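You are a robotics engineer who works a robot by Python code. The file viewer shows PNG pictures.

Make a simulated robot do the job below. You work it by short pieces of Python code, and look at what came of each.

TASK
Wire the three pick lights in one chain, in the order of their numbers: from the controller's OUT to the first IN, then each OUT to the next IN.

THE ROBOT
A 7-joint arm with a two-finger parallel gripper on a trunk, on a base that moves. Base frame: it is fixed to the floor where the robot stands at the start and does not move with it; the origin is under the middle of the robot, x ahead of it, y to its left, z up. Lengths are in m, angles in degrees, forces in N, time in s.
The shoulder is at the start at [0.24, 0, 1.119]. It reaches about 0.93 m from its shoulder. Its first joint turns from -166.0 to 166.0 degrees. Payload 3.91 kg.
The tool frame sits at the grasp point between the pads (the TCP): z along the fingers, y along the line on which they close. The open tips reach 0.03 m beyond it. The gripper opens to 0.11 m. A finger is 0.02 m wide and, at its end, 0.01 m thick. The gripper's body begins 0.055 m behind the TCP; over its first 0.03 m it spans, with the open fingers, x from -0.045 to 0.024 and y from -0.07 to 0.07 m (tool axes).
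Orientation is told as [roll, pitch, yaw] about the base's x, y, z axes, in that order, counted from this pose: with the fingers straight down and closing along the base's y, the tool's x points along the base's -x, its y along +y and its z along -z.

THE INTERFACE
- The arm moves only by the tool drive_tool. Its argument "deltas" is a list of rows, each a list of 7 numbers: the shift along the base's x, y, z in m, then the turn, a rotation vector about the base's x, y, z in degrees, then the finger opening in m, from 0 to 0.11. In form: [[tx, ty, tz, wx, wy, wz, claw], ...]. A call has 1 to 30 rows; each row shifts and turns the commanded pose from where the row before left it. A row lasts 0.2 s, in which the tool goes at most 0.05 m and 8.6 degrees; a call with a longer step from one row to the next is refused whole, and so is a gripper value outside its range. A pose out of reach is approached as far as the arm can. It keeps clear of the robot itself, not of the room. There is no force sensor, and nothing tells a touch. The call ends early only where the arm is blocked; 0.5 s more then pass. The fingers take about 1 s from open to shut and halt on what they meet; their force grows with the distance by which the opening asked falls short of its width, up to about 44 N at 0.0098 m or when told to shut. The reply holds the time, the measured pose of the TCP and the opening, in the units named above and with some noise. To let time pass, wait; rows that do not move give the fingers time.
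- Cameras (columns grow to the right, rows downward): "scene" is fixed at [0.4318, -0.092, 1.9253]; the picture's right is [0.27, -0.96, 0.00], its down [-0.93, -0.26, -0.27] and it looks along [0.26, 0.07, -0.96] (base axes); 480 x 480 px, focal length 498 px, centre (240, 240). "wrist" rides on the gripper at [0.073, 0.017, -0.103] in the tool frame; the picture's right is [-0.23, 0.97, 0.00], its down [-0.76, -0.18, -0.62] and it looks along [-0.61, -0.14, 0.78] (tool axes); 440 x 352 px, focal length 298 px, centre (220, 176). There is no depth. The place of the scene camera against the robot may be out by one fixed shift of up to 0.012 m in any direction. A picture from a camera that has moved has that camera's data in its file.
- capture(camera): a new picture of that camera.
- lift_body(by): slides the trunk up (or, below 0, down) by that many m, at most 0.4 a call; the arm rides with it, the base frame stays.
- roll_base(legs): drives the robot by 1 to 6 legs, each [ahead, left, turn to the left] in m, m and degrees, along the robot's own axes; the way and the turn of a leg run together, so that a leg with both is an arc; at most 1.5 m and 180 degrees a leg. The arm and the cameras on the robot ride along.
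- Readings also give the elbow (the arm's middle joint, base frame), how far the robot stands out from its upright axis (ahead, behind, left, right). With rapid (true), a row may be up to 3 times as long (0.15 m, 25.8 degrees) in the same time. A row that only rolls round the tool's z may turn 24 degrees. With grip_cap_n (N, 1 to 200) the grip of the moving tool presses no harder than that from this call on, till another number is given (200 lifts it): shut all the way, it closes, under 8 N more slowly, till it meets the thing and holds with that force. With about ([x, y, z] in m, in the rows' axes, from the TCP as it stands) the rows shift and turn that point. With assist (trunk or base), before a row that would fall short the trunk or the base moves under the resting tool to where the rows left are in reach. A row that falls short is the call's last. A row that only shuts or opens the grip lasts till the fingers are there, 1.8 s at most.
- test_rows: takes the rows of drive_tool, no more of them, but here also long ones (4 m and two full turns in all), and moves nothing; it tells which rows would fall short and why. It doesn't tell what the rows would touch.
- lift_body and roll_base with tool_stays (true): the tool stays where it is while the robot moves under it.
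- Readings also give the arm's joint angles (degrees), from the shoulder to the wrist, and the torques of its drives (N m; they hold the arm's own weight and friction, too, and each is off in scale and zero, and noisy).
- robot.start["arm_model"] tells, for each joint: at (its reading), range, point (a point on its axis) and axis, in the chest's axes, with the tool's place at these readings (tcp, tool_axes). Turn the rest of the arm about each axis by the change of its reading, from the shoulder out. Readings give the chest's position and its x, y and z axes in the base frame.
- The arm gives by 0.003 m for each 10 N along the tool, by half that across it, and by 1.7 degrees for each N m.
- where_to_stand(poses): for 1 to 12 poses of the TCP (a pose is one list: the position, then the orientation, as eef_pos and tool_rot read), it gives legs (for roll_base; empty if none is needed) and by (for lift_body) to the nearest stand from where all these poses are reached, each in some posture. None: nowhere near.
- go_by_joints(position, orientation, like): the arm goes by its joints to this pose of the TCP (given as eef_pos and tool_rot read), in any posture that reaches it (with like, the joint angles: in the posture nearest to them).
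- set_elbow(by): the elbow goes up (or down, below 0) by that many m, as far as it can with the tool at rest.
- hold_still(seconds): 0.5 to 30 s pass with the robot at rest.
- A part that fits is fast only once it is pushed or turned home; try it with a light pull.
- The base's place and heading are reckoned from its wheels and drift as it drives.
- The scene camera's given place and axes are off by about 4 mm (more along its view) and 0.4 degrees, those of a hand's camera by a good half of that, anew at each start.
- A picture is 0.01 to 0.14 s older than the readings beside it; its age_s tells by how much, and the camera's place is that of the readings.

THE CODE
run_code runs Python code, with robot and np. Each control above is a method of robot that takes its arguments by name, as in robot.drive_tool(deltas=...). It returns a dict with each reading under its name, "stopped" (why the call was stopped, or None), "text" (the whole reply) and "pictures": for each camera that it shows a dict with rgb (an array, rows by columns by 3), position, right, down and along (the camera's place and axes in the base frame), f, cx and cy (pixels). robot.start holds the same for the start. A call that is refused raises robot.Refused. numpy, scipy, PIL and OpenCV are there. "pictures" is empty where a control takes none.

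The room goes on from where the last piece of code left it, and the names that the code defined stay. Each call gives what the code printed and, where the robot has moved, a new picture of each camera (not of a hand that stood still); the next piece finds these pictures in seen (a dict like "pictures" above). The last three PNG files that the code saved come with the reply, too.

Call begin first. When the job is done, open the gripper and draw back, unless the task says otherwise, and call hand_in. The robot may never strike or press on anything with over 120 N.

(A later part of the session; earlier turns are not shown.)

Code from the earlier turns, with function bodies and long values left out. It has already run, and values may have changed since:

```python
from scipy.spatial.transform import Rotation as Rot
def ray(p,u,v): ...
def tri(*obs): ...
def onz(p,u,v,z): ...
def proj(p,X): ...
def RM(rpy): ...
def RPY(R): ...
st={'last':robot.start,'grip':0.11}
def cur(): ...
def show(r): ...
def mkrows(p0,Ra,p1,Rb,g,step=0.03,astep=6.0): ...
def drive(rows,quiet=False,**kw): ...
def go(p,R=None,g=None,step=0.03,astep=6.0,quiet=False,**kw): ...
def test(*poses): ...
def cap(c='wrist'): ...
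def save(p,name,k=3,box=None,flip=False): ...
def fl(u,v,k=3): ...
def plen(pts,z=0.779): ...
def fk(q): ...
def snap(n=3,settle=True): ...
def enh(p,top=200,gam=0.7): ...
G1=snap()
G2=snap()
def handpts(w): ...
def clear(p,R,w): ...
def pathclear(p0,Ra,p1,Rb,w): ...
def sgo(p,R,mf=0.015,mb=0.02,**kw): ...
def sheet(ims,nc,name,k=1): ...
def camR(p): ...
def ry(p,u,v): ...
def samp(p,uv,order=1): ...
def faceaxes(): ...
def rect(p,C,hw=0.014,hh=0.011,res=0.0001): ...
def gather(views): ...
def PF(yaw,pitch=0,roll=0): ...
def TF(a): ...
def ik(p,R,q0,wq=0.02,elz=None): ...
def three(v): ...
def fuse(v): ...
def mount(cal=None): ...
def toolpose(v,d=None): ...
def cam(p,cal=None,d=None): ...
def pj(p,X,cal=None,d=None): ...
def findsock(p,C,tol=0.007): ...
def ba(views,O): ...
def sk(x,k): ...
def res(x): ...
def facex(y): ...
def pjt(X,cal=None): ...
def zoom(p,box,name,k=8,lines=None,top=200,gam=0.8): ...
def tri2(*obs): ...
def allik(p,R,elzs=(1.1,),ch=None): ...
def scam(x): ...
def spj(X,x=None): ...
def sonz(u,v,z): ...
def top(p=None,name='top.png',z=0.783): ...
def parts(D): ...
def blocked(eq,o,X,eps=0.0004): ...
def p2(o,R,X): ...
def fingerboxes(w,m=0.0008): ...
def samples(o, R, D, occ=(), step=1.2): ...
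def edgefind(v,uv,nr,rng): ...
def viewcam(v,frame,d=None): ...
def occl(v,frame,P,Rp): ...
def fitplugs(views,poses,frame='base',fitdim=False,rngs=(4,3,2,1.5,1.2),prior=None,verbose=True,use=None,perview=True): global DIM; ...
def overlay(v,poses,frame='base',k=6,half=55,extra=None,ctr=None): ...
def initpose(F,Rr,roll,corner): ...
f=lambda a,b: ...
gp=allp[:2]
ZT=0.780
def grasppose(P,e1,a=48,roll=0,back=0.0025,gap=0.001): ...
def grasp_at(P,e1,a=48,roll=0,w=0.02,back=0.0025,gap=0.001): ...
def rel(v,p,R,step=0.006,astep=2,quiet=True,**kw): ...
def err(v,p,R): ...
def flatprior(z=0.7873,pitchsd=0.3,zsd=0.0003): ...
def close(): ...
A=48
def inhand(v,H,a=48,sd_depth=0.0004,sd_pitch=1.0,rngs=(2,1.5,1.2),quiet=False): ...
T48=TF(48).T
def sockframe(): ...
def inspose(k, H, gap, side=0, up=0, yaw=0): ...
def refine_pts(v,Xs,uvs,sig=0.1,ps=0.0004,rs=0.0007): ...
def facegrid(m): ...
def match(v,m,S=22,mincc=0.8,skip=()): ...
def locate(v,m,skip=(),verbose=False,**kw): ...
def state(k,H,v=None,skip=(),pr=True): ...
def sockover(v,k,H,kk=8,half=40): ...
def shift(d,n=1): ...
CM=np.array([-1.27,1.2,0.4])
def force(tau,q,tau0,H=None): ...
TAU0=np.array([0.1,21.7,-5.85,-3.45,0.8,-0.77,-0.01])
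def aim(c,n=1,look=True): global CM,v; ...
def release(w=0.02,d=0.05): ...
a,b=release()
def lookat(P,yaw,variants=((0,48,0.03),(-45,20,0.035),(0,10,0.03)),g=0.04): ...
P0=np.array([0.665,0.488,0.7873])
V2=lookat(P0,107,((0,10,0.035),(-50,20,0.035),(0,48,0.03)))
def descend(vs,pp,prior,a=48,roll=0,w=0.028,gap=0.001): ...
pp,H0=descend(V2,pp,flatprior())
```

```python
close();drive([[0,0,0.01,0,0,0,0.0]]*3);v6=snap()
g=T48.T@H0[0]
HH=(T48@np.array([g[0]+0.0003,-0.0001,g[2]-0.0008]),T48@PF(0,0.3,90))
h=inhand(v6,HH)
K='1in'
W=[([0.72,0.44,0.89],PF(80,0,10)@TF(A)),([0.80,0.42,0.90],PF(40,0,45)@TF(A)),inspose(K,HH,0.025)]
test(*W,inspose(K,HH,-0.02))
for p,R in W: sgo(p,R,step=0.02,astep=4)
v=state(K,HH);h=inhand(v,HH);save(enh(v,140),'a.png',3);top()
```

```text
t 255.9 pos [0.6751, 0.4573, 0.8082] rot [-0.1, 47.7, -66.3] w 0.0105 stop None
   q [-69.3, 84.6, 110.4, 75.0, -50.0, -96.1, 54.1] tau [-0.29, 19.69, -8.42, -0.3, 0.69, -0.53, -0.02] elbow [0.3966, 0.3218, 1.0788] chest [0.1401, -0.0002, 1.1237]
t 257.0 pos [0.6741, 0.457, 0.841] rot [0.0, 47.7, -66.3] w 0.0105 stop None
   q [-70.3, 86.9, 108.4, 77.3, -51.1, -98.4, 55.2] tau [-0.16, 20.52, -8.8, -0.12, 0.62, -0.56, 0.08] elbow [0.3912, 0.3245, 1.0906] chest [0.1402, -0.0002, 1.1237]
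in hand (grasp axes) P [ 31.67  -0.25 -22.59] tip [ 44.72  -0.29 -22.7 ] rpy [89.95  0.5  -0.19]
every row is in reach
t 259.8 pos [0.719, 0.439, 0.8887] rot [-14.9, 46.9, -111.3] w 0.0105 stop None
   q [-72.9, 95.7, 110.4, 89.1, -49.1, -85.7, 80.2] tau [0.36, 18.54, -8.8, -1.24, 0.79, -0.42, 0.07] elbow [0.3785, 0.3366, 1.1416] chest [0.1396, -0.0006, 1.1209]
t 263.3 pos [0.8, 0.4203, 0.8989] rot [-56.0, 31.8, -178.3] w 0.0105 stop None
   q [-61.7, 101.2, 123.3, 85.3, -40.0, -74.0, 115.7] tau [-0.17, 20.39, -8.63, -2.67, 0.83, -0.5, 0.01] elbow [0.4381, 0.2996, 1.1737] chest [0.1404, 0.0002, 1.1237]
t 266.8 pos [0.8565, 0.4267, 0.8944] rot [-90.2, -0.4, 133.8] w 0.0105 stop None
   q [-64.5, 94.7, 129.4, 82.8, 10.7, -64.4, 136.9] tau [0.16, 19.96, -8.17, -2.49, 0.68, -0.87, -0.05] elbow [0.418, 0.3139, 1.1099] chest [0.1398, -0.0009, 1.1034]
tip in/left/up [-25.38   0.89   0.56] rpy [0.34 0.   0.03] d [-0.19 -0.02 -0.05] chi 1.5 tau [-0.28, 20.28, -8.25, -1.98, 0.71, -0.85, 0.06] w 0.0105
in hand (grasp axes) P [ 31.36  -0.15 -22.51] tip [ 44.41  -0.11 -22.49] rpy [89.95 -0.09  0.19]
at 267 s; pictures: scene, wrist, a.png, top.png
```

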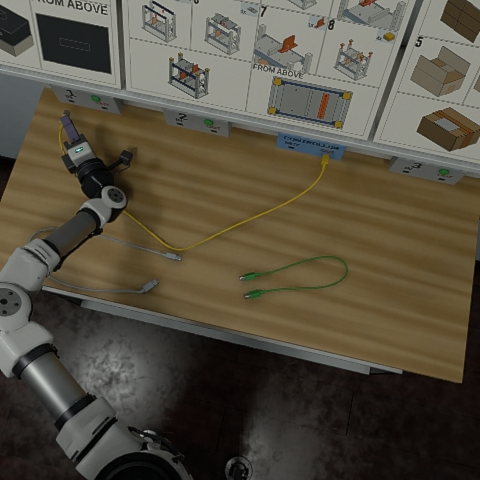

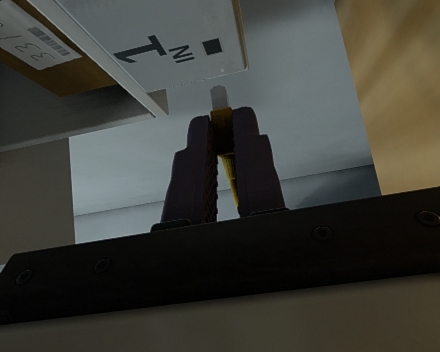

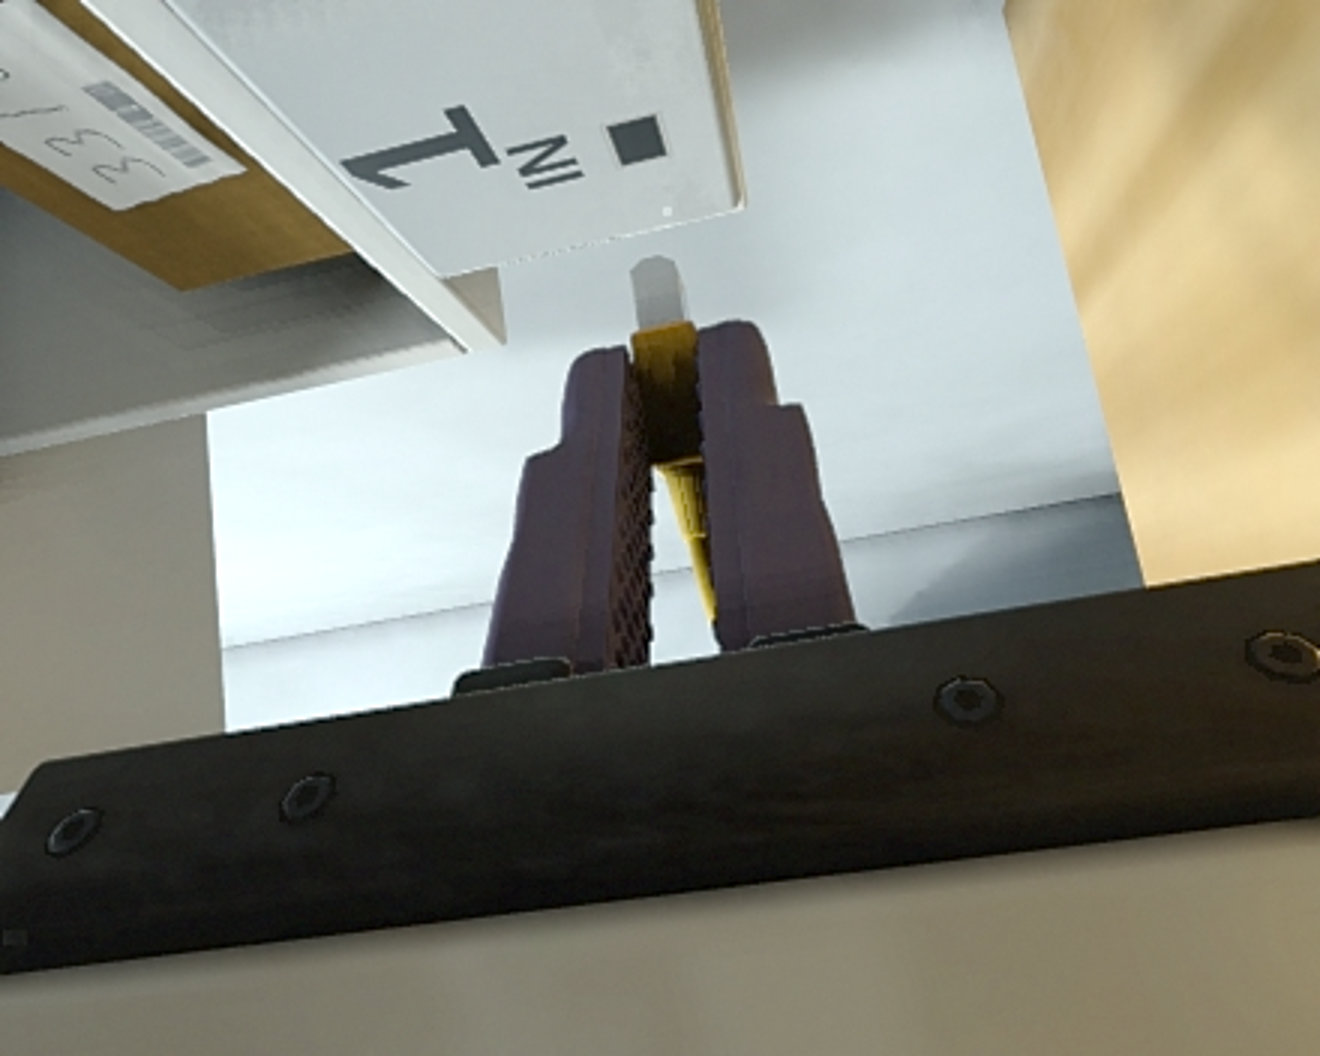

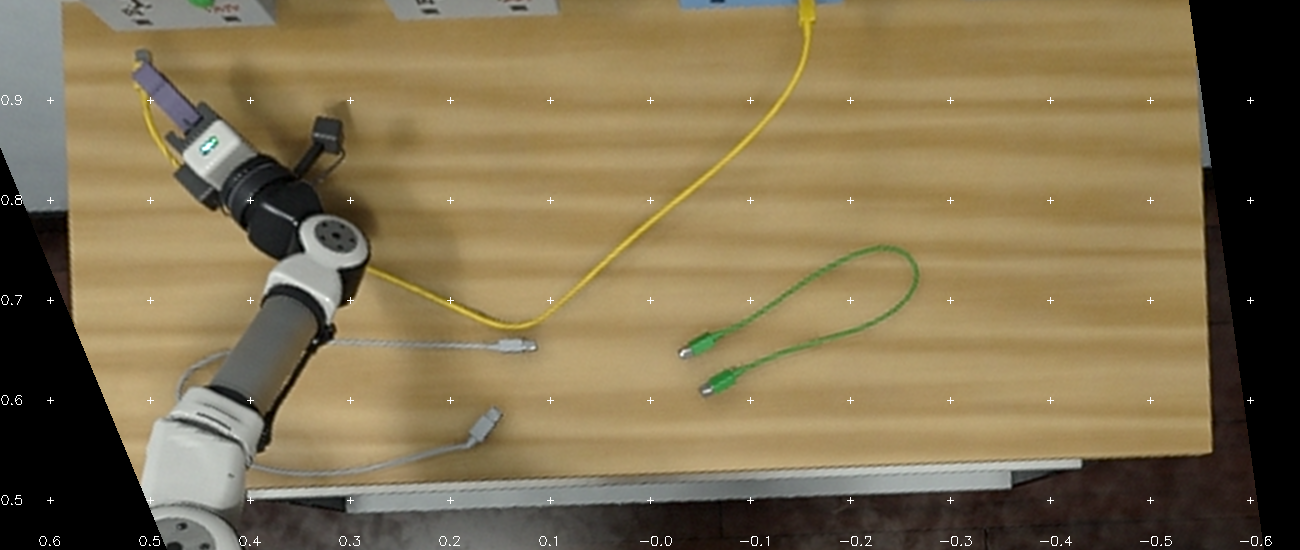

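```python
def approach(steps=(-12,-7,-4,-2.5)):
    global CM,TAU0,v
    CM=v['tip']*1000;offs=[];taus=[]
    for d in steps:
        c=np.array([d,0,0.]);shift(c-CM,max(1,int(abs(d-CM[0])/4)));CM=c
        print('aim',c,end=' ');v=state(K,HH,skip=('sI','sO') if d>-6 else ())
        offs.append(v['tip']*1000-CM);taus.append(v['tau'])
        m=np.mean(offs[-3:],0);CM=CM+m;offs=[o-m for o in offs]
    for i in range(4): taus.append(robot.hold_still(seconds=0.5)['joint torques'])
    TAU0=np.mean(taus[2:],0);print('CM',CM,'TAU0',TAU0)
def Fnow(): return force(v['tau'],v['q'],TAU0)[0]
HH=(T48@np.array([0.0313,-0.00015,-0.0222]),T48@PF(0,0,90))
v=state(K,HH,v);approach()
ims=[]
for d in(-0.5,1.5,3.5):
    aim([d,0,0],2);ims.append(zoom(v,(200,70,245,115),None,12,top=160))
    if Fnow()[0]<-7: break
sheet(ims,3,'a.png')
```

```text
tip in/left/up [-25.86   0.55   0.51] rpy [ 0.34  0.01 -0.27] d [-0.19 -0.02 -0.05] chi 1.5 tau [-0.28, 20.28, -8.25, -1.98, 0.71, -0.85, 0.06] w 0.0105
aim [-12.   0.   0.] tip in/left/up [-12.26  -0.42   0.61] rpy [ 0.31 -0.02 -0.22] d [ 0.18 -0.24  0.47] chi 2.2 tau [-0.18, 20.46, -7.9, -2.43, 0.7, -0.75, 0.05] w 0.0105
aim [-7.  0.  0.] tip in/left/up [-6.32  0.11 -0.46] rpy [ 0.26  0.02 -0.27] d [0.12 0.   0.08] chi 3.3 tau [-0.65, 20.23, -8.51, -2.64, 0.59, -0.87, 0.03] w 0.0105
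aim [-4.  0.  0.] tip in/left/up [-3.99 -0.13 -0.6 ] rpy [ 0.29  0.01 -0.24] d [0.31 0.08 0.22] chi 2.1 tau [0.67, 21.11, -7.27, -2.62, 0.69, -0.76, 0.01] w 0.0105
aim [-2.5  0.   0. ] tip in/left/up [-2.77  0.16 -0.59] rpy [ 0.32 -0.01 -0.27] d [-0.11  0.34  0.45] chi 4.3 tau [-0.14, 20.75, -8.15, -2.49, 0.82, -0.78, -0.01] w 0.0105
CM [-2.4745  0.0573 -0.3396] TAU0 [ 0.07   20.85   -8.0283 -2.5     0.7283 -0.8017  0.0167]
aim [-0.5  0.   0. ] tip in/left/up [-0.57  0.02  0.33] rpy [ 0.31  0.01 -0.25] d [0.09 0.08 0.16] chi 0.6 tau [-0.34, 21.24, -8.23, -2.2, 0.74, -0.77, 0.07] w 0.0105
      F on plug [-0.1  0.1 -0. ]
aim [1.5 0.  0. ] tip in/left/up [1.15 0.16 0.25] rpy [ 0.31  0.01 -0.28] d [-0.14  0.27  0.98] chi 9.8 tau [-0.38, 20.54, -7.61, -2.78, 0.76, -0.88, -0.04] w 0.0105
      F on plug [ 0.3 -0.1 -0.2]
aim [3.5 0.  0. ] tip in/left/up [2.71 0.67 0.38] rpy [ 0.31 -0.01 -0.14] d [-0.31  0.48  0.11] chi 3.9 tau [0.9, 20.65, -9.09, -2.01, 0.97, -0.52, 0.08] w 0.0105
      F on plug [-1.5  0.8 -0.1]
at 278 s; pictures: scene, wrist, a.png
```

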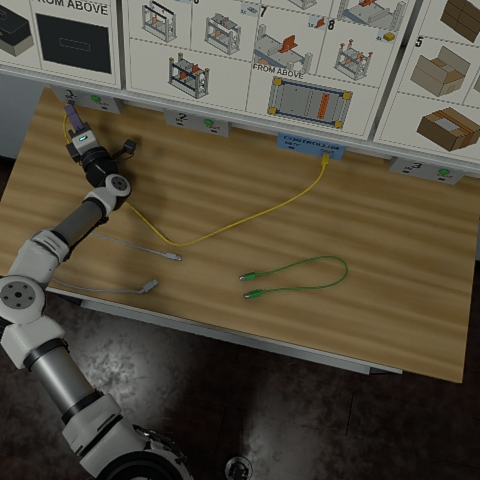

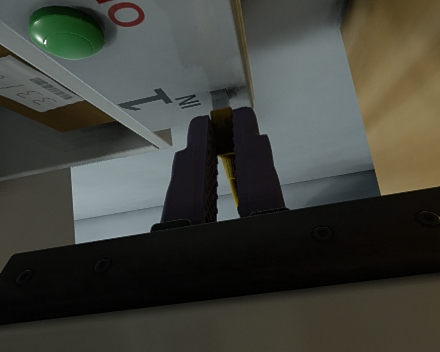

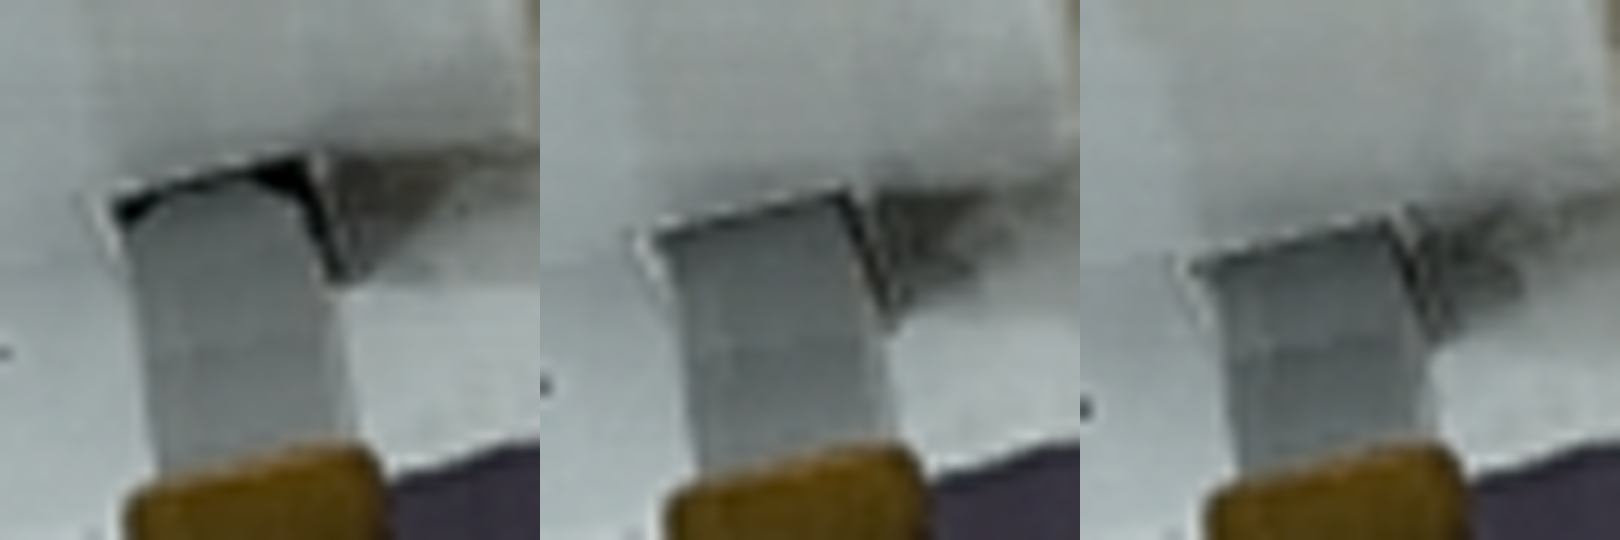

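```python
def pushhome(fmax=21,step=2.0):
    ims=[];depths=[]
    while CM[0]<27:
        F=Fnow()
        if F[0]<-fmax: break
        if F[0]<-14 and v['tip'][0]<0.007: print('jam?');return False
        lat=np.clip(F[1:]*0.15,-0.4,0.4) if v['tip'][0]<0.0115 else np.zeros(2)
        aim([CM[0]+step,CM[1]+lat[0],CM[2]+lat[1]],2);depths.append(v['tip'][0]);ims.append(zoom(v,(195,75,245,125),None,6,top=140))
    sheet(ims,6,'a.png')
    return True
def pulltest():
    d0=v['tip'][0]*1000
    aim([d0+1,CM[1],CM[2]],4)
    for i in range(4):
        aim([CM[0]-1.2,CM[1],CM[2]],2)
        if Fnow()[0]>3.5: break
    print('depth before/after pull',round(d0,2),round(v['tip'][0]*1000,2))
    aim([d0+4,CM[1],CM[2]],3);aim([d0+0.8,CM[1],CM[2]],2)
if pushhome() and v['tip'][0]>0.012: pulltest()
```

```text
aim [ 5.5     0.121  -0.0169] tip in/left/up [3.93 0.59 0.34] rpy [ 0.26  0.24 -0.15] d [ 0.04  0.34 -0.26] chi 2.1 tau [1.59, 22.6, -9.53, -2.89, 1.28, -0.54, 0.09] w 0.0105
      F on plug [-4.8 -0.7 -1.3]
aim [ 7.5     0.0175 -0.2072] tip in/left/up [6.31 0.57 0.3 ] rpy [ 0.31  0.05 -0.06] d [0.33 0.06 0.13] chi 1.5 tau [2.04, 21.28, -9.31, -2.09, 1.1, -0.47, 0.01] w 0.0105
      F on plug [-2.5  0.9 -0.5]
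aim [ 9.5     0.1508 -0.2824] tip in/left/up [6.9  0.78 0.35] rpy [0.24 0.16 0.03] d [0.44 0.02 0.12] chi 2.1 tau [1.98, 22.75, -10.0, -3.26, 1.43, -0.41, 0.01] w 0.0105
      F on plug [-6.9 -1.3 -1.4]
aim [11.5    -0.0516 -0.4961] tip in/left/up [7.64 0.56 0.24] rpy [0.34 0.03 0.07] d [-0.23  0.26  0.61] chi 4.6 tau [3.0, 22.17, -9.83, -2.75, 1.31, -0.03, 0.0] w 0.0105
      F on plug [-8.  -1.2 -0.1]
aim [13.5    -0.2272 -0.509 ] tip in/left/up [8.72 0.76 0.21] rpy [0.29 0.03 0.35] d [-0.26  0.14  0.68] chi 4.4 tau [3.91, 22.08, -10.04, -3.03, 1.59, 0.35, -0.03] w 0.0105
      F on plug [-11.5  -1.7   0.1]
aim [15.5    -0.4829 -0.4958] tip in/left/up [12.21  0.95  0.26] rpy [0.31 0.01 0.24] d [-0.29 -0.1   0.54] chi 2.5 tau [3.81, 21.85, -10.08, -1.99, 1.47, 0.21, 0.08] w 0.0105
      F on plug [-8.2  0.2 -0. ]
aim [17.5    -0.4829 -0.4958] tip in/left/up [12.91  0.67  0.12] rpy [0.31 0.02 0.3 ] d [-0.52 -0.03  0.6 ] chi 4.1 tau [4.28, 22.39, -10.41, -2.54, 1.56, 0.57, 0.1] w 0.0105
      F on plug [-12.5  -1.7   0.6]
aim [19.5    -0.4829 -0.4958] tip in/left/up [12.98  0.83  0.18] rpy [0.37 0.01 0.55] d [-1.02  0.32  0.16] chi 7.5 tau [6.17, 22.5, -11.12, -2.56, 2.08, 1.14, 0.04] w 0.0105
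      F on plug [-17.3  -1.6   0.4]
aim [21.5    -0.4829 -0.4958] tip in/left/up [13.04  0.86  0.2 ] rpy [ 0.34 -0.06  0.77] d [-0.79  0.09  0.55] chi 6.0 tau [8.9, 23.37, -12.49, -2.01, 2.35, 1.79, 0.03] w 0.0105
      F on plug [-21.8  -1.5   0.9]
aim [14.0426 -0.4829 -0.4958] tip in/left/up [12.96  0.71  0.11] rpy [ 0.31 -0.07 -0.01] d [-0.25 -0.07  0.43] chi 1.6 tau [1.44, 20.48, -8.77, -1.36, 0.9, -0.05, 0.01] w 0.0105
      F on plug [-3.5  0.7  1.3]
aim [12.8426 -0.4829 -0.4958] tip in/left/up [13.09  0.97  0.24] rpy [ 0.3  -0.02 -0.04] d [-0.15 -0.07  0.33] chi 0.9 tau [2.23, 19.92, -8.54, -1.76, 0.95, -0.38, 0.01] w 0.0105
      F on plug [-1.1  1.7  0.4]
aim [11.6426 -0.4829 -0.4958] tip in/left/up [13.11  1.11  0.31] rpy [ 0.29 -0.01 -0.11] d [ 0.04 -0.11  0.24] chi 0.5 tau [0.99, 20.03, -7.65, -0.67, 0.8, -0.67, -0.02] w 0.0105
      F on plug [3.6 3.7 0.1]
depth before/after pull 13.04 13.11
aim [17.0426 -0.4829 -0.4958] tip in/left/up [13.08  0.94  0.23] rpy [ 0.39 -0.24  0.3 ] d [-0.6   0.12  0.29] chi 3.0 tau [4.65, 20.36, -9.16, -1.4, 1.24, 0.75, 0.04] w 0.0105
      F on plug [-9.4  0.3  2.3]
aim [13.8426 -0.4829 -0.4958] tip in/left/up [13.11  0.98  0.28] rpy [ 0.42 -0.25 -0.  ] d [-0.34  0.37 -0.6 ] chi 3.9 tau [1.86, 19.81, -7.83, -0.6, 0.66, -0.03, -0.03] w 0.0105
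      F on plug [-0.9  2.   2.2]
at 293 s; pictures: scene, wrist, a.png
```

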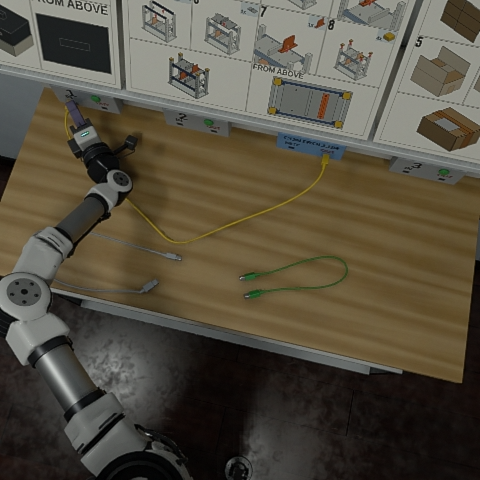

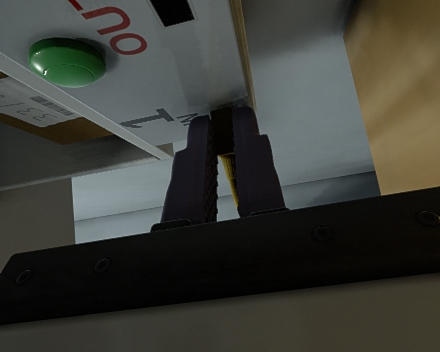

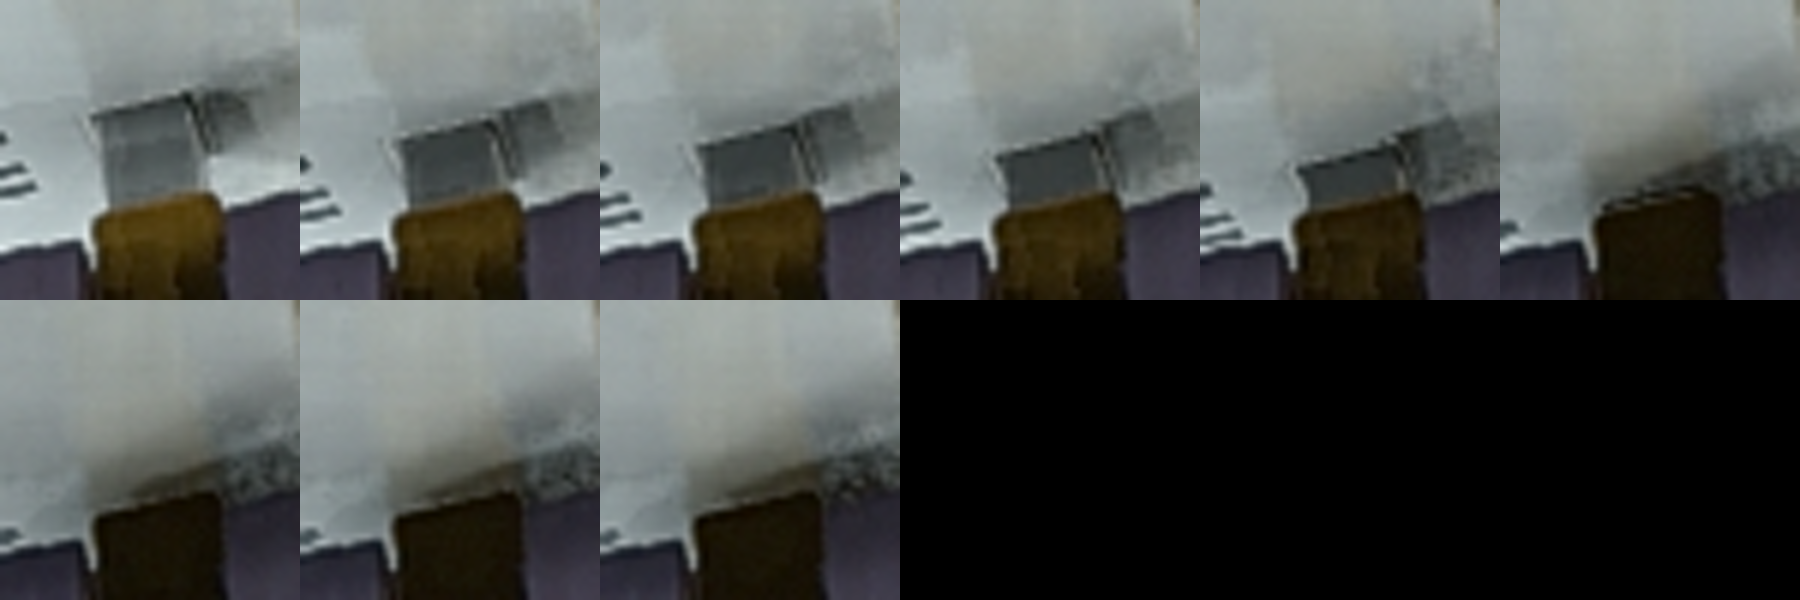

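```python
a,b=release()
sheet([zoom(x,(140,20,300,180),None,5,top=140) for x in(a,b)],2,'a.png')
sgo([0.83,0.37,0.96],PF(10,0,70)@TF(48),quiet=True)
sgo([0.74,0.30,0.96],PF(50,0,20)@TF(40),quiet=True)
top()
print(gp)
```

```text
t 296.5 pos [0.8627, 0.3941, 0.8924] rot [-90.5, -0.2, 134.2] w 0.0203 stop None
   q [-63.1, 95.1, 127.7, 86.1, 8.5, -68.4, 139.6] tau [0.3, 19.56, -8.47, -2.33, 0.74, -0.64, -0.05] elbow [0.4277, 0.3104, 1.1062] chest [0.1404, 0.0005, 1.0941]
[(array([ 0.6122, -0.0612,  0.7889]), array([[-0.4886, -0.666 ,  0.5637],
       [ 0.8725, -0.3664,  0.3233],
       [-0.0087,  0.6498,  0.7601]])), (array([ 0.6495, -0.0403,  0.7897]), array([[-0.4774, -0.4591,  0.7492],
       [ 0.8787, -0.2505,  0.4064],
       [ 0.0011,  0.8523,  0.523 ]]))]
at 301 s; pictures: scene, wrist, a.png, top.png
```

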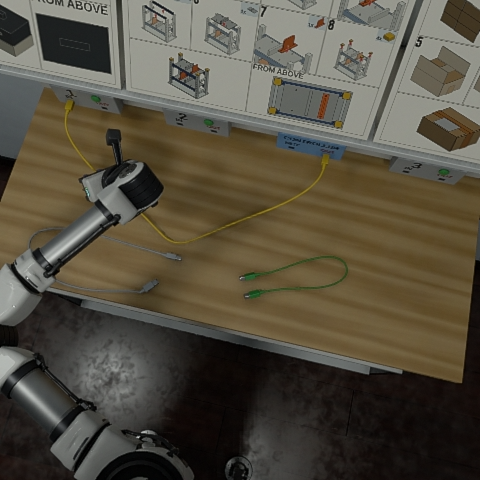

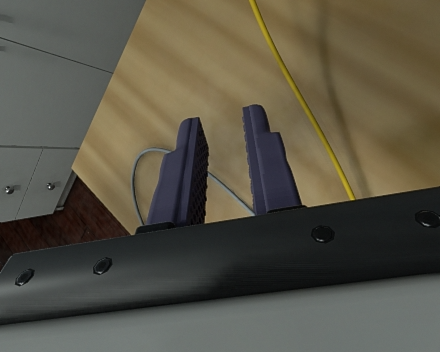

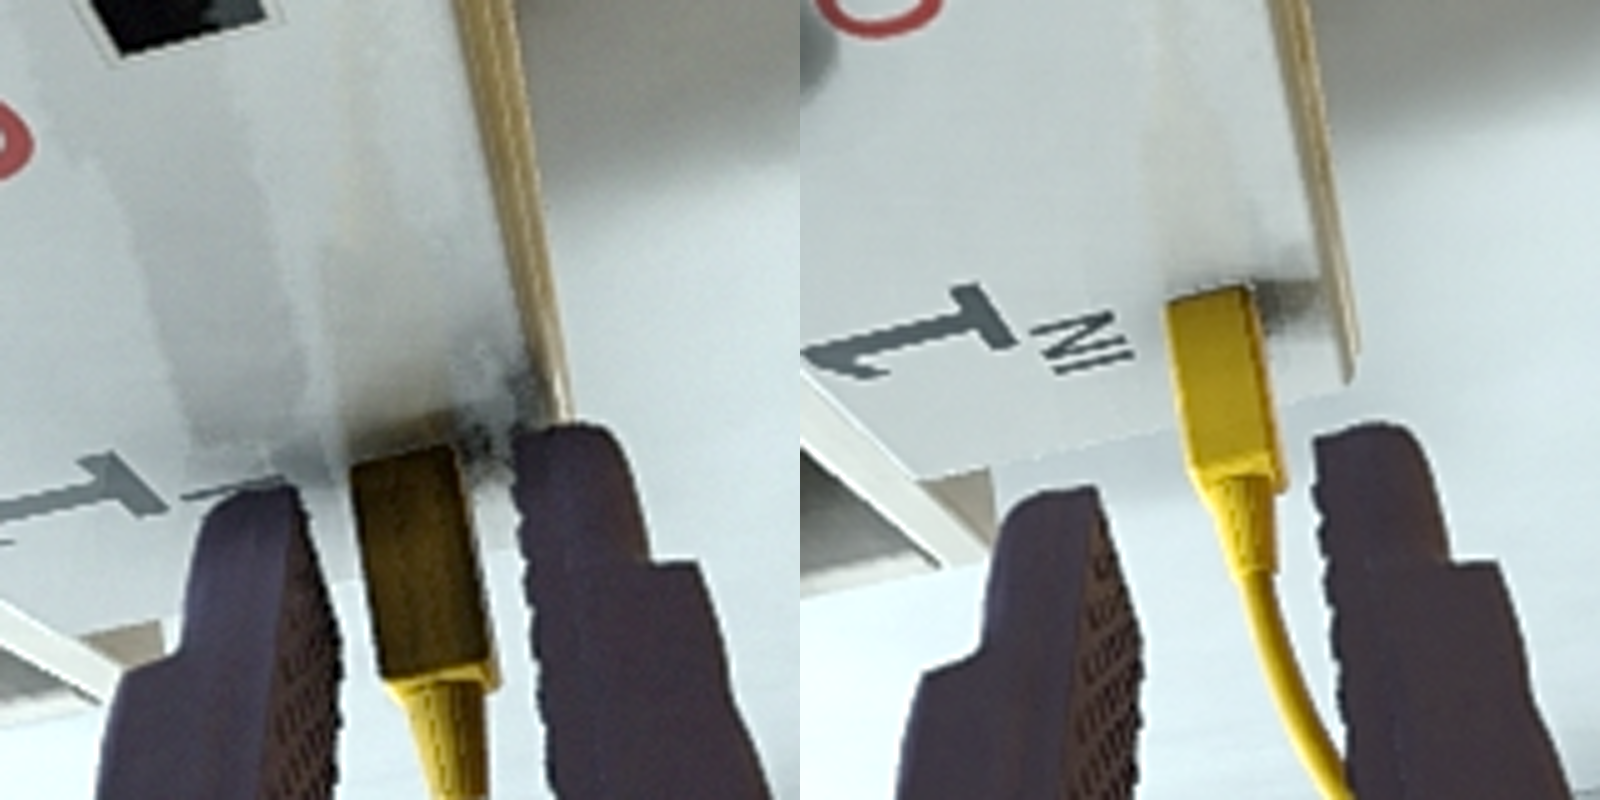

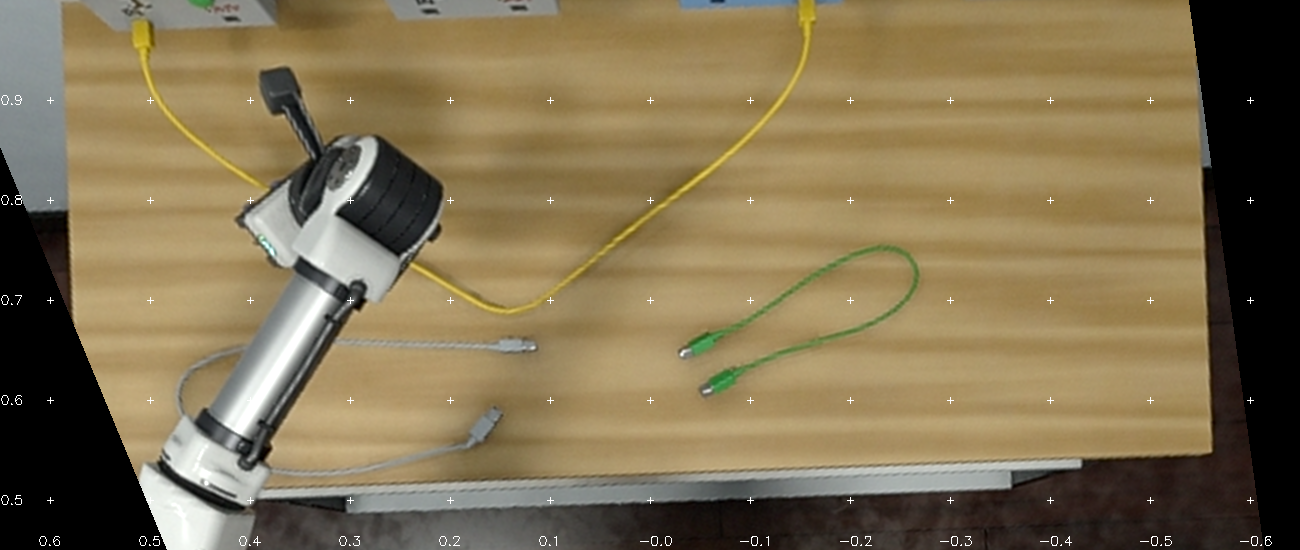

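```python
P,Rp=gp[0]
q0=np.array(st['last']['joint angles'])
for a,ro in((48,0),(48,-15),(48,-25),(20,-30)):
    gpos,gR,G=grasp_at(P,Rp[:,0],a,ro,0.024)
    print(a,ro,gpos,(G.T@(gpos-P)*1000).round(1),clear(gpos,gR,0.024))
    for ez in(1.0,1.1,1.2):print('   ',*ik(gpos,gR,np.array([-20,89,116,97,-91,-100,-6.]),wq=0.002,elz=ez))
gpos,gR,G=grasp_at(P,Rp[:,0],48,-15,0.024)
test(([0.66,0.0,0.92],PF(100,0,-10)@TF(35)),(gpos+[0,0,0.03],gR),(gpos,gR))
```

```text
48 0 [ 0.6275 -0.0886  0.8085] [-31.5  -0.   19.6] (np.float64(0.0010000000000000009), np.float64(0.031866032648794174))
    [ -20.3409   85.9826  111.8795   94.4148  -96.3886 -115.      -15.6786] 0.0964198789981235 [0.5872 0.0939 1.0807]
    [ -18.856    89.3649  115.2366   94.4072  -99.5891 -111.3693  -15.1212] 2.1983636833233065e-05 [0.5908 0.0861 1.1   ]
    [  -5.6715  107.1015  137.882    94.4064 -118.8893  -90.5791   -7.7845] 0.00011243173295145834 [0.5924 0.0113 1.1999]
48 -15 [ 0.6218 -0.0918  0.8133] [-31.5  -0.   25.2] (np.float64(0.0010000000000000009), np.float64(0.018390983925630877))
    [ -17.6911   88.6949  114.71     99.4742  -92.193  -115.      -29.3252] 0.11057650662563907 [0.5923 0.0788 1.0961]
    [ -17.3655   89.3749  115.3384   99.4686  -92.8166 -114.2768  -29.2904] 3.9532940849659026e-05 [0.5929 0.077  1.1   ]
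    [  -4.7808  106.9622  135.6852   99.4674 -110.2786  -93.1778  -24.8835] 7.454822129032397e-05 [0.5925 0.0048 1.1999]
48 -25 [ 0.6168 -0.0946  0.8152] [-31.5  -0.   29. ] (np.float64(0.0010000000000000009), np.float64(0.008688449180975999))
    [ -14.7093   90.8273  117.7906  101.9421  -90.595  -115.      -38.7147] 0.11902095973750774 [0.5963 0.0613 1.1078]
    [ -14.6908   90.8504  117.8092  101.9387  -90.6187 -115.      -38.716 ] 0.008753532307738308 [0.5963 0.0612 1.1079]
    [  -2.4196  107.0056  136.3231  101.9373 -106.3905  -95.0459  -35.6461] 7.799975781644459e-05 [ 0.5924 -0.0094  1.1999]
20 -30 [ 0.6076 -0.0891  0.8194] [-22.2  -0.   35.2] (np.float64(0.0010000000000000009), np.float64(0.035805868269286))
    [ -32.0267   80.5591  107.1827  124.6276  -60.0412 -115.      -38.1498] 0.08545469379847033 [0.5575 0.1589 1.0497]
    [ -29.0117   89.0427  111.6401  124.6206  -66.3389 -106.9943  -42.5014] 9.073844013507037e-05 [0.5705 0.1458 1.1   ]
    [-20.2225 106.0218 122.9221 124.6187 -77.2885 -88.8618 -48.4887] 0.00010481242660609282 [0.5799 0.0937 1.2   ]
every row is in reach
at 301 s; pictures: scene, wrist
```

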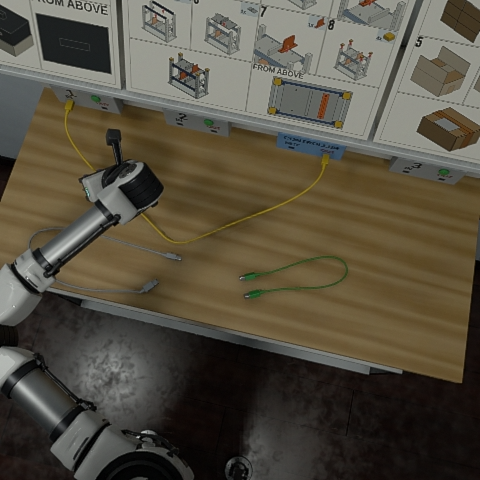

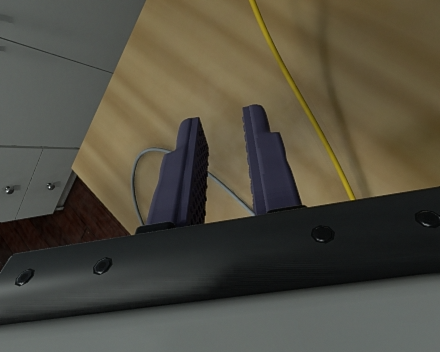

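```python
st['grip']=0.026
sgo([0.66,0.0,0.92],PF(100,0,-10)@TF(35),quiet=True)
gpos,gR,G=grasp_at(P,Rp[:,0],48,-10,0.026)
sgo(gpos+G[:,2]*0.035,gR)
VG=[G1,G2,snap()]
pp=fitplugs(VG,[gp[0]])
pp,H0=descend(VG,pp,None,48,-10,0.024)
sheet([overlay(x,pp,k=5) for x in VG[2:]],3,'a.png')
```

```text
t 305.1 pos [0.6167, -0.0917, 0.8444] rot [14.8, 47.1, -49.7] w 0.0265 stop None
   q [-15.0, 101.7, 120.4, 101.8, -106.2, -106.1, -24.2] tau [-0.39, 16.38, -7.49, -0.14, -0.06, -0.89, 0.07] elbow [0.5939, 0.0621, 1.1638] chest [0.1398, 0.0011, 1.1099]
P [612.2227 -61.3302 789.1404] rpy [ 41.4   0.1 119.6] sd [0.24 0.27 0.39] [0.52 0.61 0.17]
cost 28.3 n 41.6
P [612.3155 -61.4139 789.2621] rpy [ 41.4  -0.1 119.7] sd [0.19 0.2  0.31] [0.46 0.55 0.12]
cost 51.4 n 76.5
err mm [-0.18  0.47  1.51] deg [0.15 0.17 0.08]
P [612.3318 -61.3767 788.9699] rpy [ 36.2   0.4 119.7] sd [0.17 0.19 0.29] [0.42 0.45 0.1 ]
cost 63.4 n 96.6
err mm [-0.12  0.45  0.44] deg [0.18 0.15 0.04]
H grasp axes [ 30.91   0.18 -23.83] [46.2  0.6  0. ] [0.28, 17.11, -7.79, -0.67, -0.14, -0.92, 0.01] [-13.7, 97.6, 123.2, 97.8, -103.0, -104.5, -23.2]
at 310 s; pictures: scene, wrist, a.png
```

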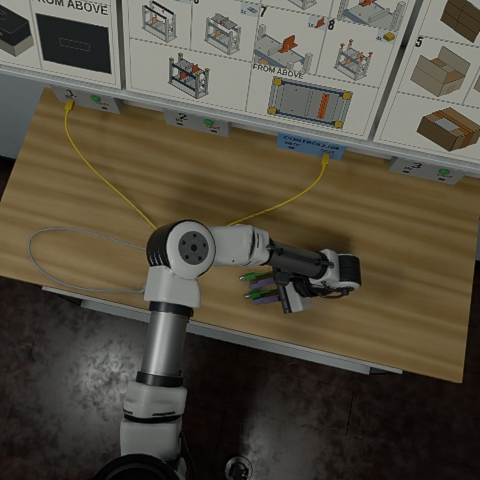

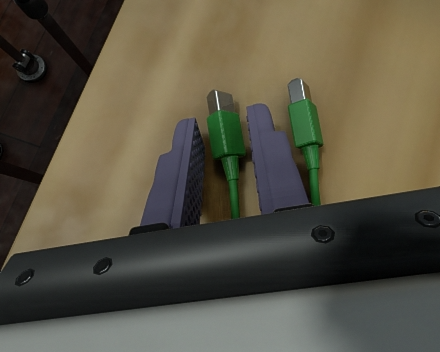

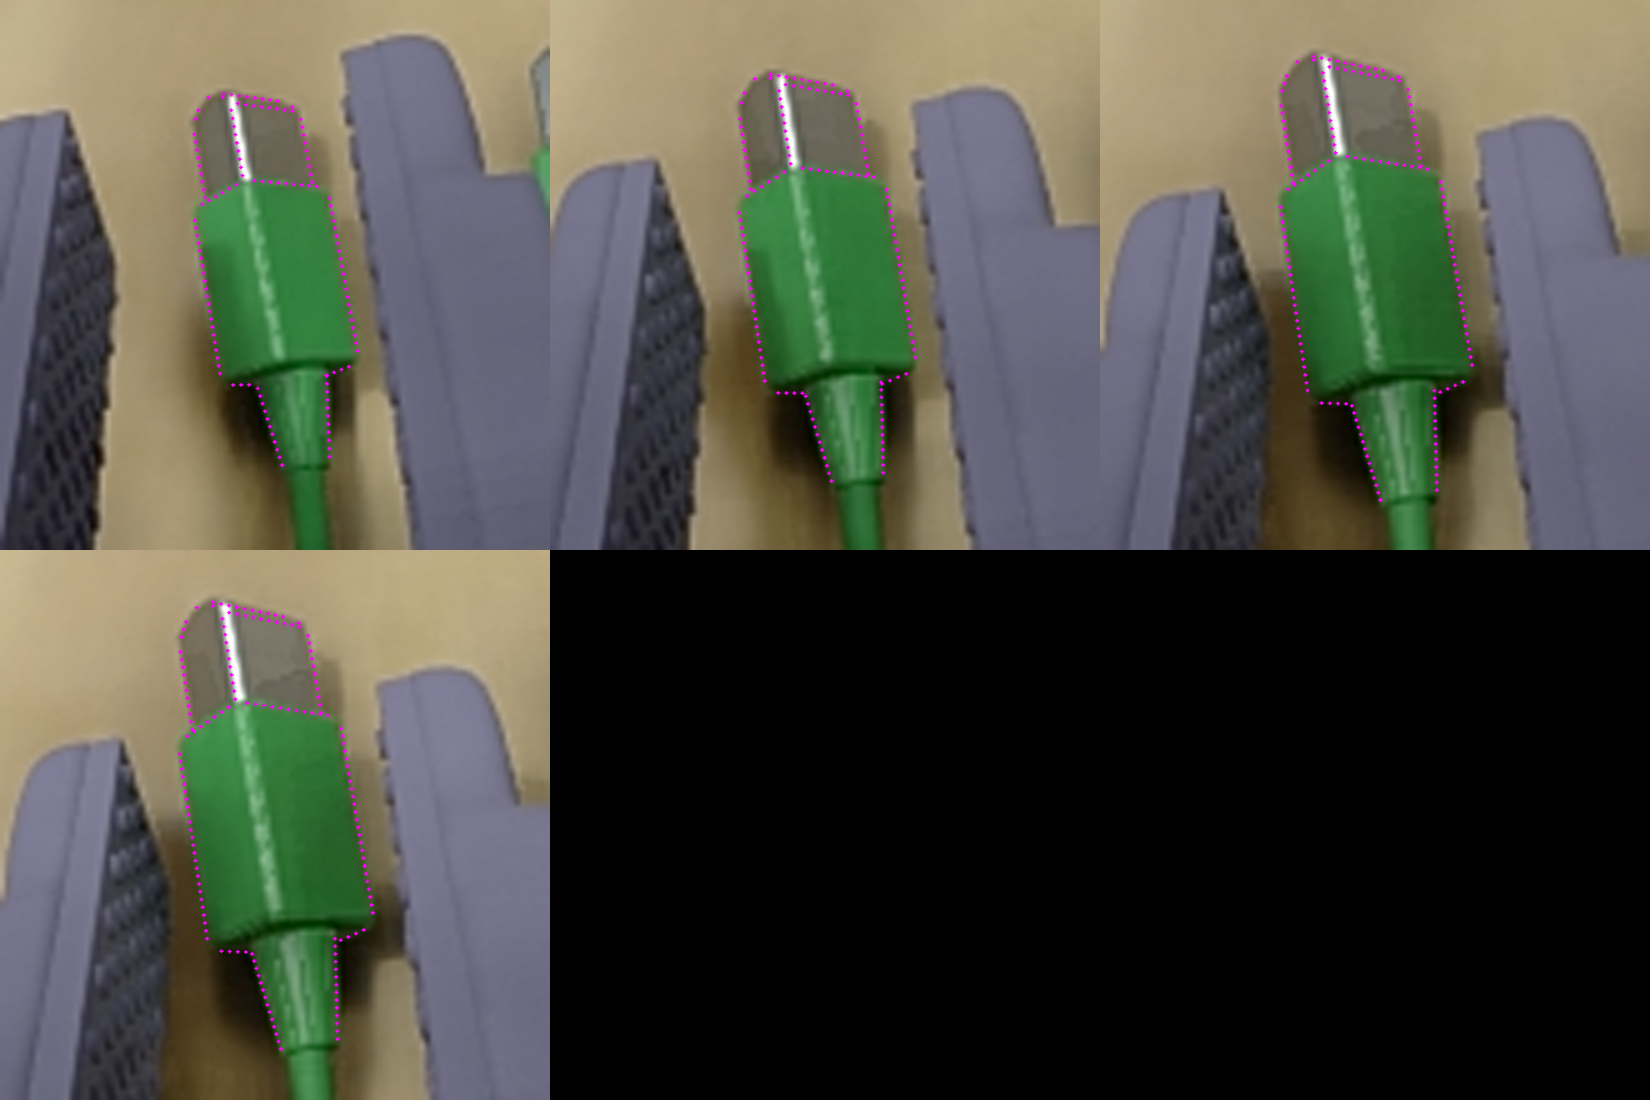

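```python
st['grip']=0.0
drive([[0,0,0,0,0,0,0.0]],grip_cap_n=8);a=snap()
drive([[0,0,0,0,0,0,0.0]]*3,grip_cap_n=15);b=snap();print(a['w'],b['w'])
sheet([zoom(x,(170,70,280,180),None,7) for x in(a,b)],2,'a.png')
```

```text
t 311.5 pos [0.6242, -0.0906, 0.8125] rot [14.7, 47.3, -49.4] w 0.011 stop None
   q [-13.6, 97.6, 123.2, 97.8, -103.0, -104.5, -23.2] tau [-0.48, 17.25, -7.35, -0.54, -0.16, -0.92, 0.05] elbow [0.5948, 0.055, 1.1419] chest [0.1394, -0.0003, 1.1164]
t 312.7 pos [0.6241, -0.0906, 0.8125] rot [14.7, 47.3, -49.4] w 0.0109 stop None
   q [-13.6, 97.6, 123.2, 97.8, -103.0, -104.5, -23.2] tau [0.0, 17.37, -7.64, -0.22, -0.15, -0.91, 0.06] elbow [0.5948, 0.055, 1.1419] chest [0.1394, -0.0003, 1.1164]
0.011 0.0109
at 313 s; pictures: scene, wrist, a.png
```

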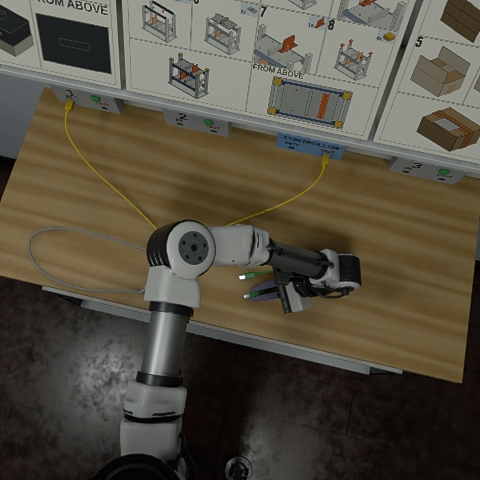

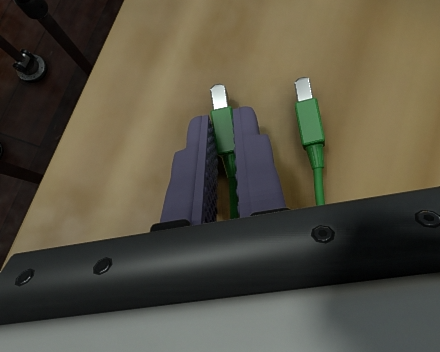

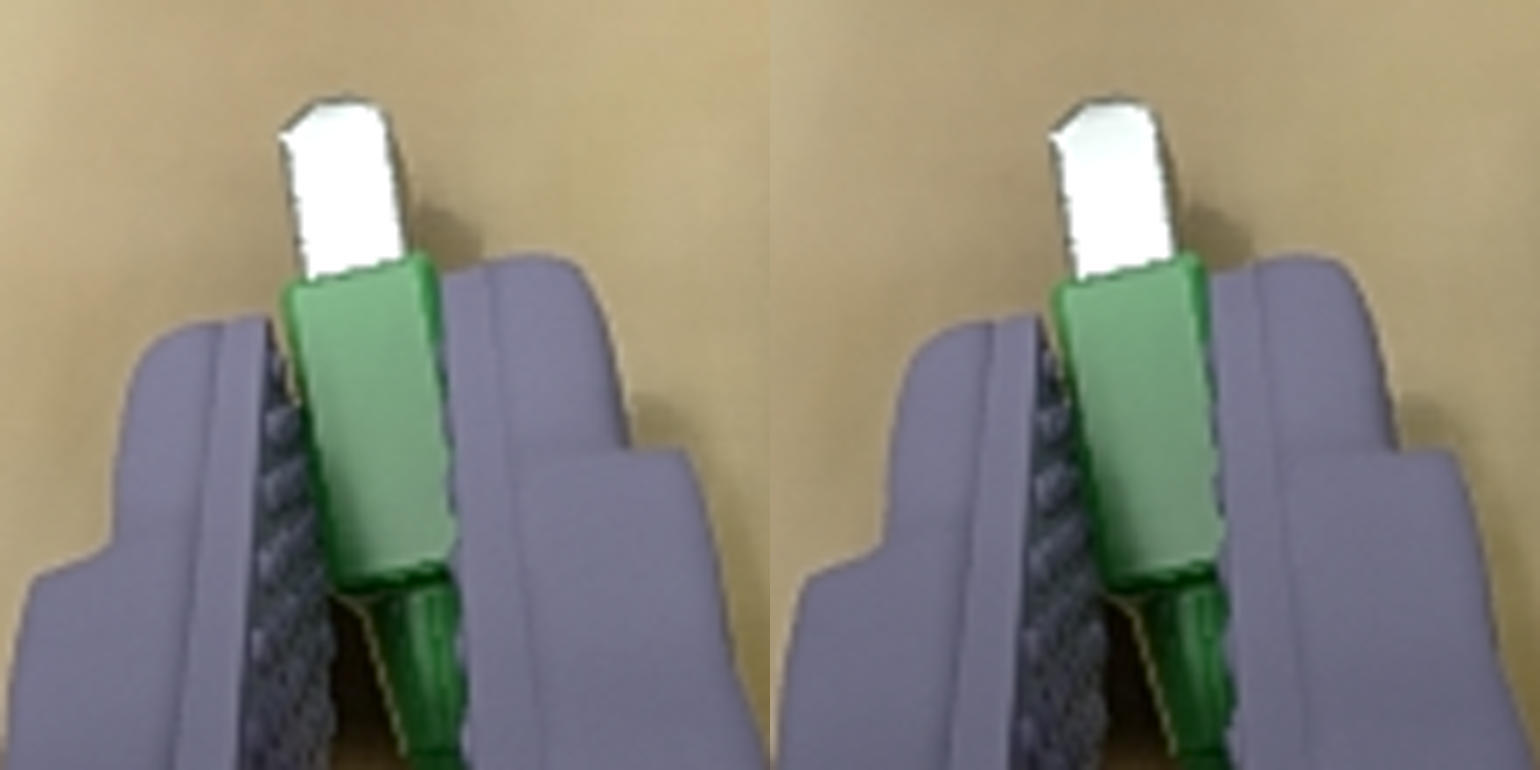

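```python
P,Rp=pp[0]
tp,tR=toolpose(b)
gpos,gR,G=grasp_at(P,Rp[:,0],48,0,0.015)
rel(b,gpos+[0,0,0.0045],gR,step=0.002,astep=2);a=snap()
st['grip']=0.0145;drive([[0,0,0,0,0,0,0.0145]],quiet=True);b=snap()
tp,tR=toolpose(b);drive([[0,0,float((gpos[2]-tp[2])/2),0,0,0,0.0145]]*2,quiet=True);c=snap();err(c,gpos,gR)
print(a['w'],b['w'],c['w'],c['tau'])
sheet([zoom(x,(170,70,280,180),None,5) for x in(a,b,c)],3,'a.png')
```

```text
err mm [-1.2   0.92  0.73] deg [-0.16 -0.12  0.06]
0.0109 0.0146 0.0146 [-0.06, 17.34, -7.94, -0.93, -0.18, -0.84, 0.09]
at 317 s; pictures: scene, wrist, a.png
```

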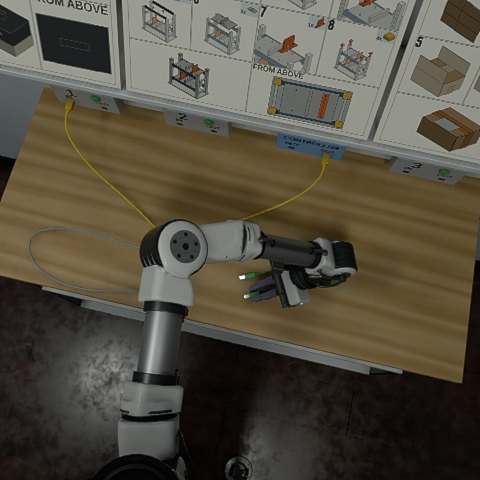

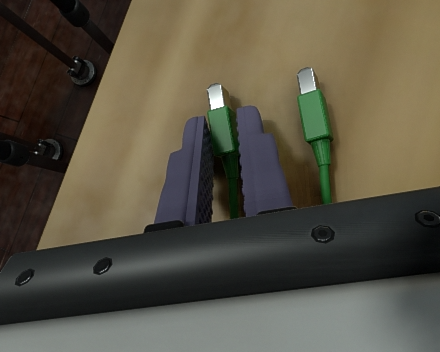

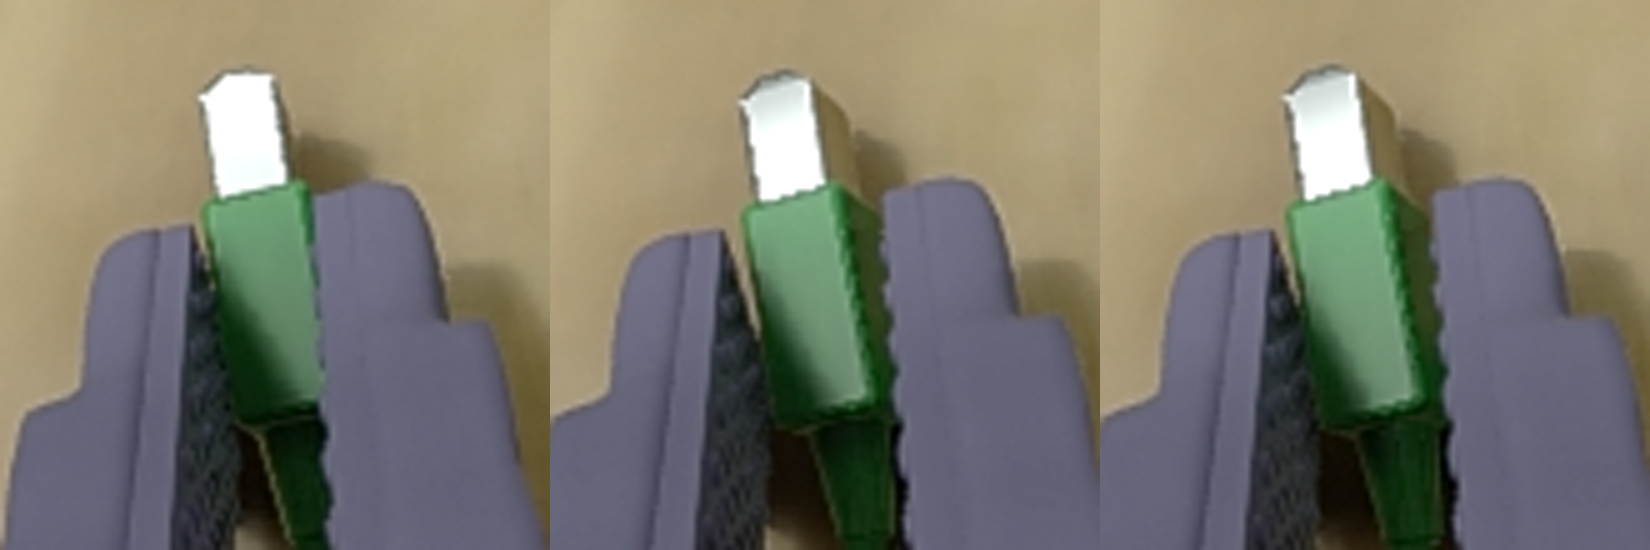

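```python
close();a=snap();drive([[0,0,0.01,0,0,0,0.0]]*3);v6=snap()
HH=(T48@np.array([0.0308,-0.0001,-0.0214]),T48@PF(0,0,90))
h=inhand(a,HH);h=inhand(v6,HH);h2=inhand(v6,HH,sd_depth=0.005,sd_pitch=10)
sheet([overlay(x,[h],'tool') for x in(a,v6)],2,'a.png')
```

```text
t 319.1 pos [0.627, -0.0881, 0.8082] rot [0.0, 47.8, -60.3] w 0.0105 stop None
   q [-15.8, 95.2, 121.8, 94.4, -105.4, -104.4, -13.9] tau [-0.02, 17.54, -7.93, -0.56, -0.2, -0.8, 0.02] elbow [0.5938, 0.0686, 1.1334] chest [0.1405, -0.0002, 1.1215]
t 320.7 pos [0.6271, -0.0879, 0.8404] rot [0.0, 47.8, -60.3] w 0.0105 stop None
   q [-16.0, 100.5, 121.0, 96.8, -109.7, -104.9, -13.4] tau [0.25, 16.48, -7.88, -0.95, -0.25, -0.87, 0.06] elbow [0.5943, 0.0679, 1.1628] chest [0.14, -0.001, 1.1138]
in hand (grasp axes) P [ 32.05  -0.02 -21.39] tip [ 45.1   -0.09 -21.45] rpy [90.06  0.27 -0.31]
in hand (grasp axes) P [ 32.17  -0.1  -21.51] tip [ 45.22  -0.04 -21.45] rpy [90.14 -0.24  0.26]
in hand (grasp axes) P [ 32.64   0.1  -23.17] tip [ 45.68   0.11 -22.67] rpy [90.1  -2.18  0.08]
at 321 s; pictures: scene, wrist, a.png
```

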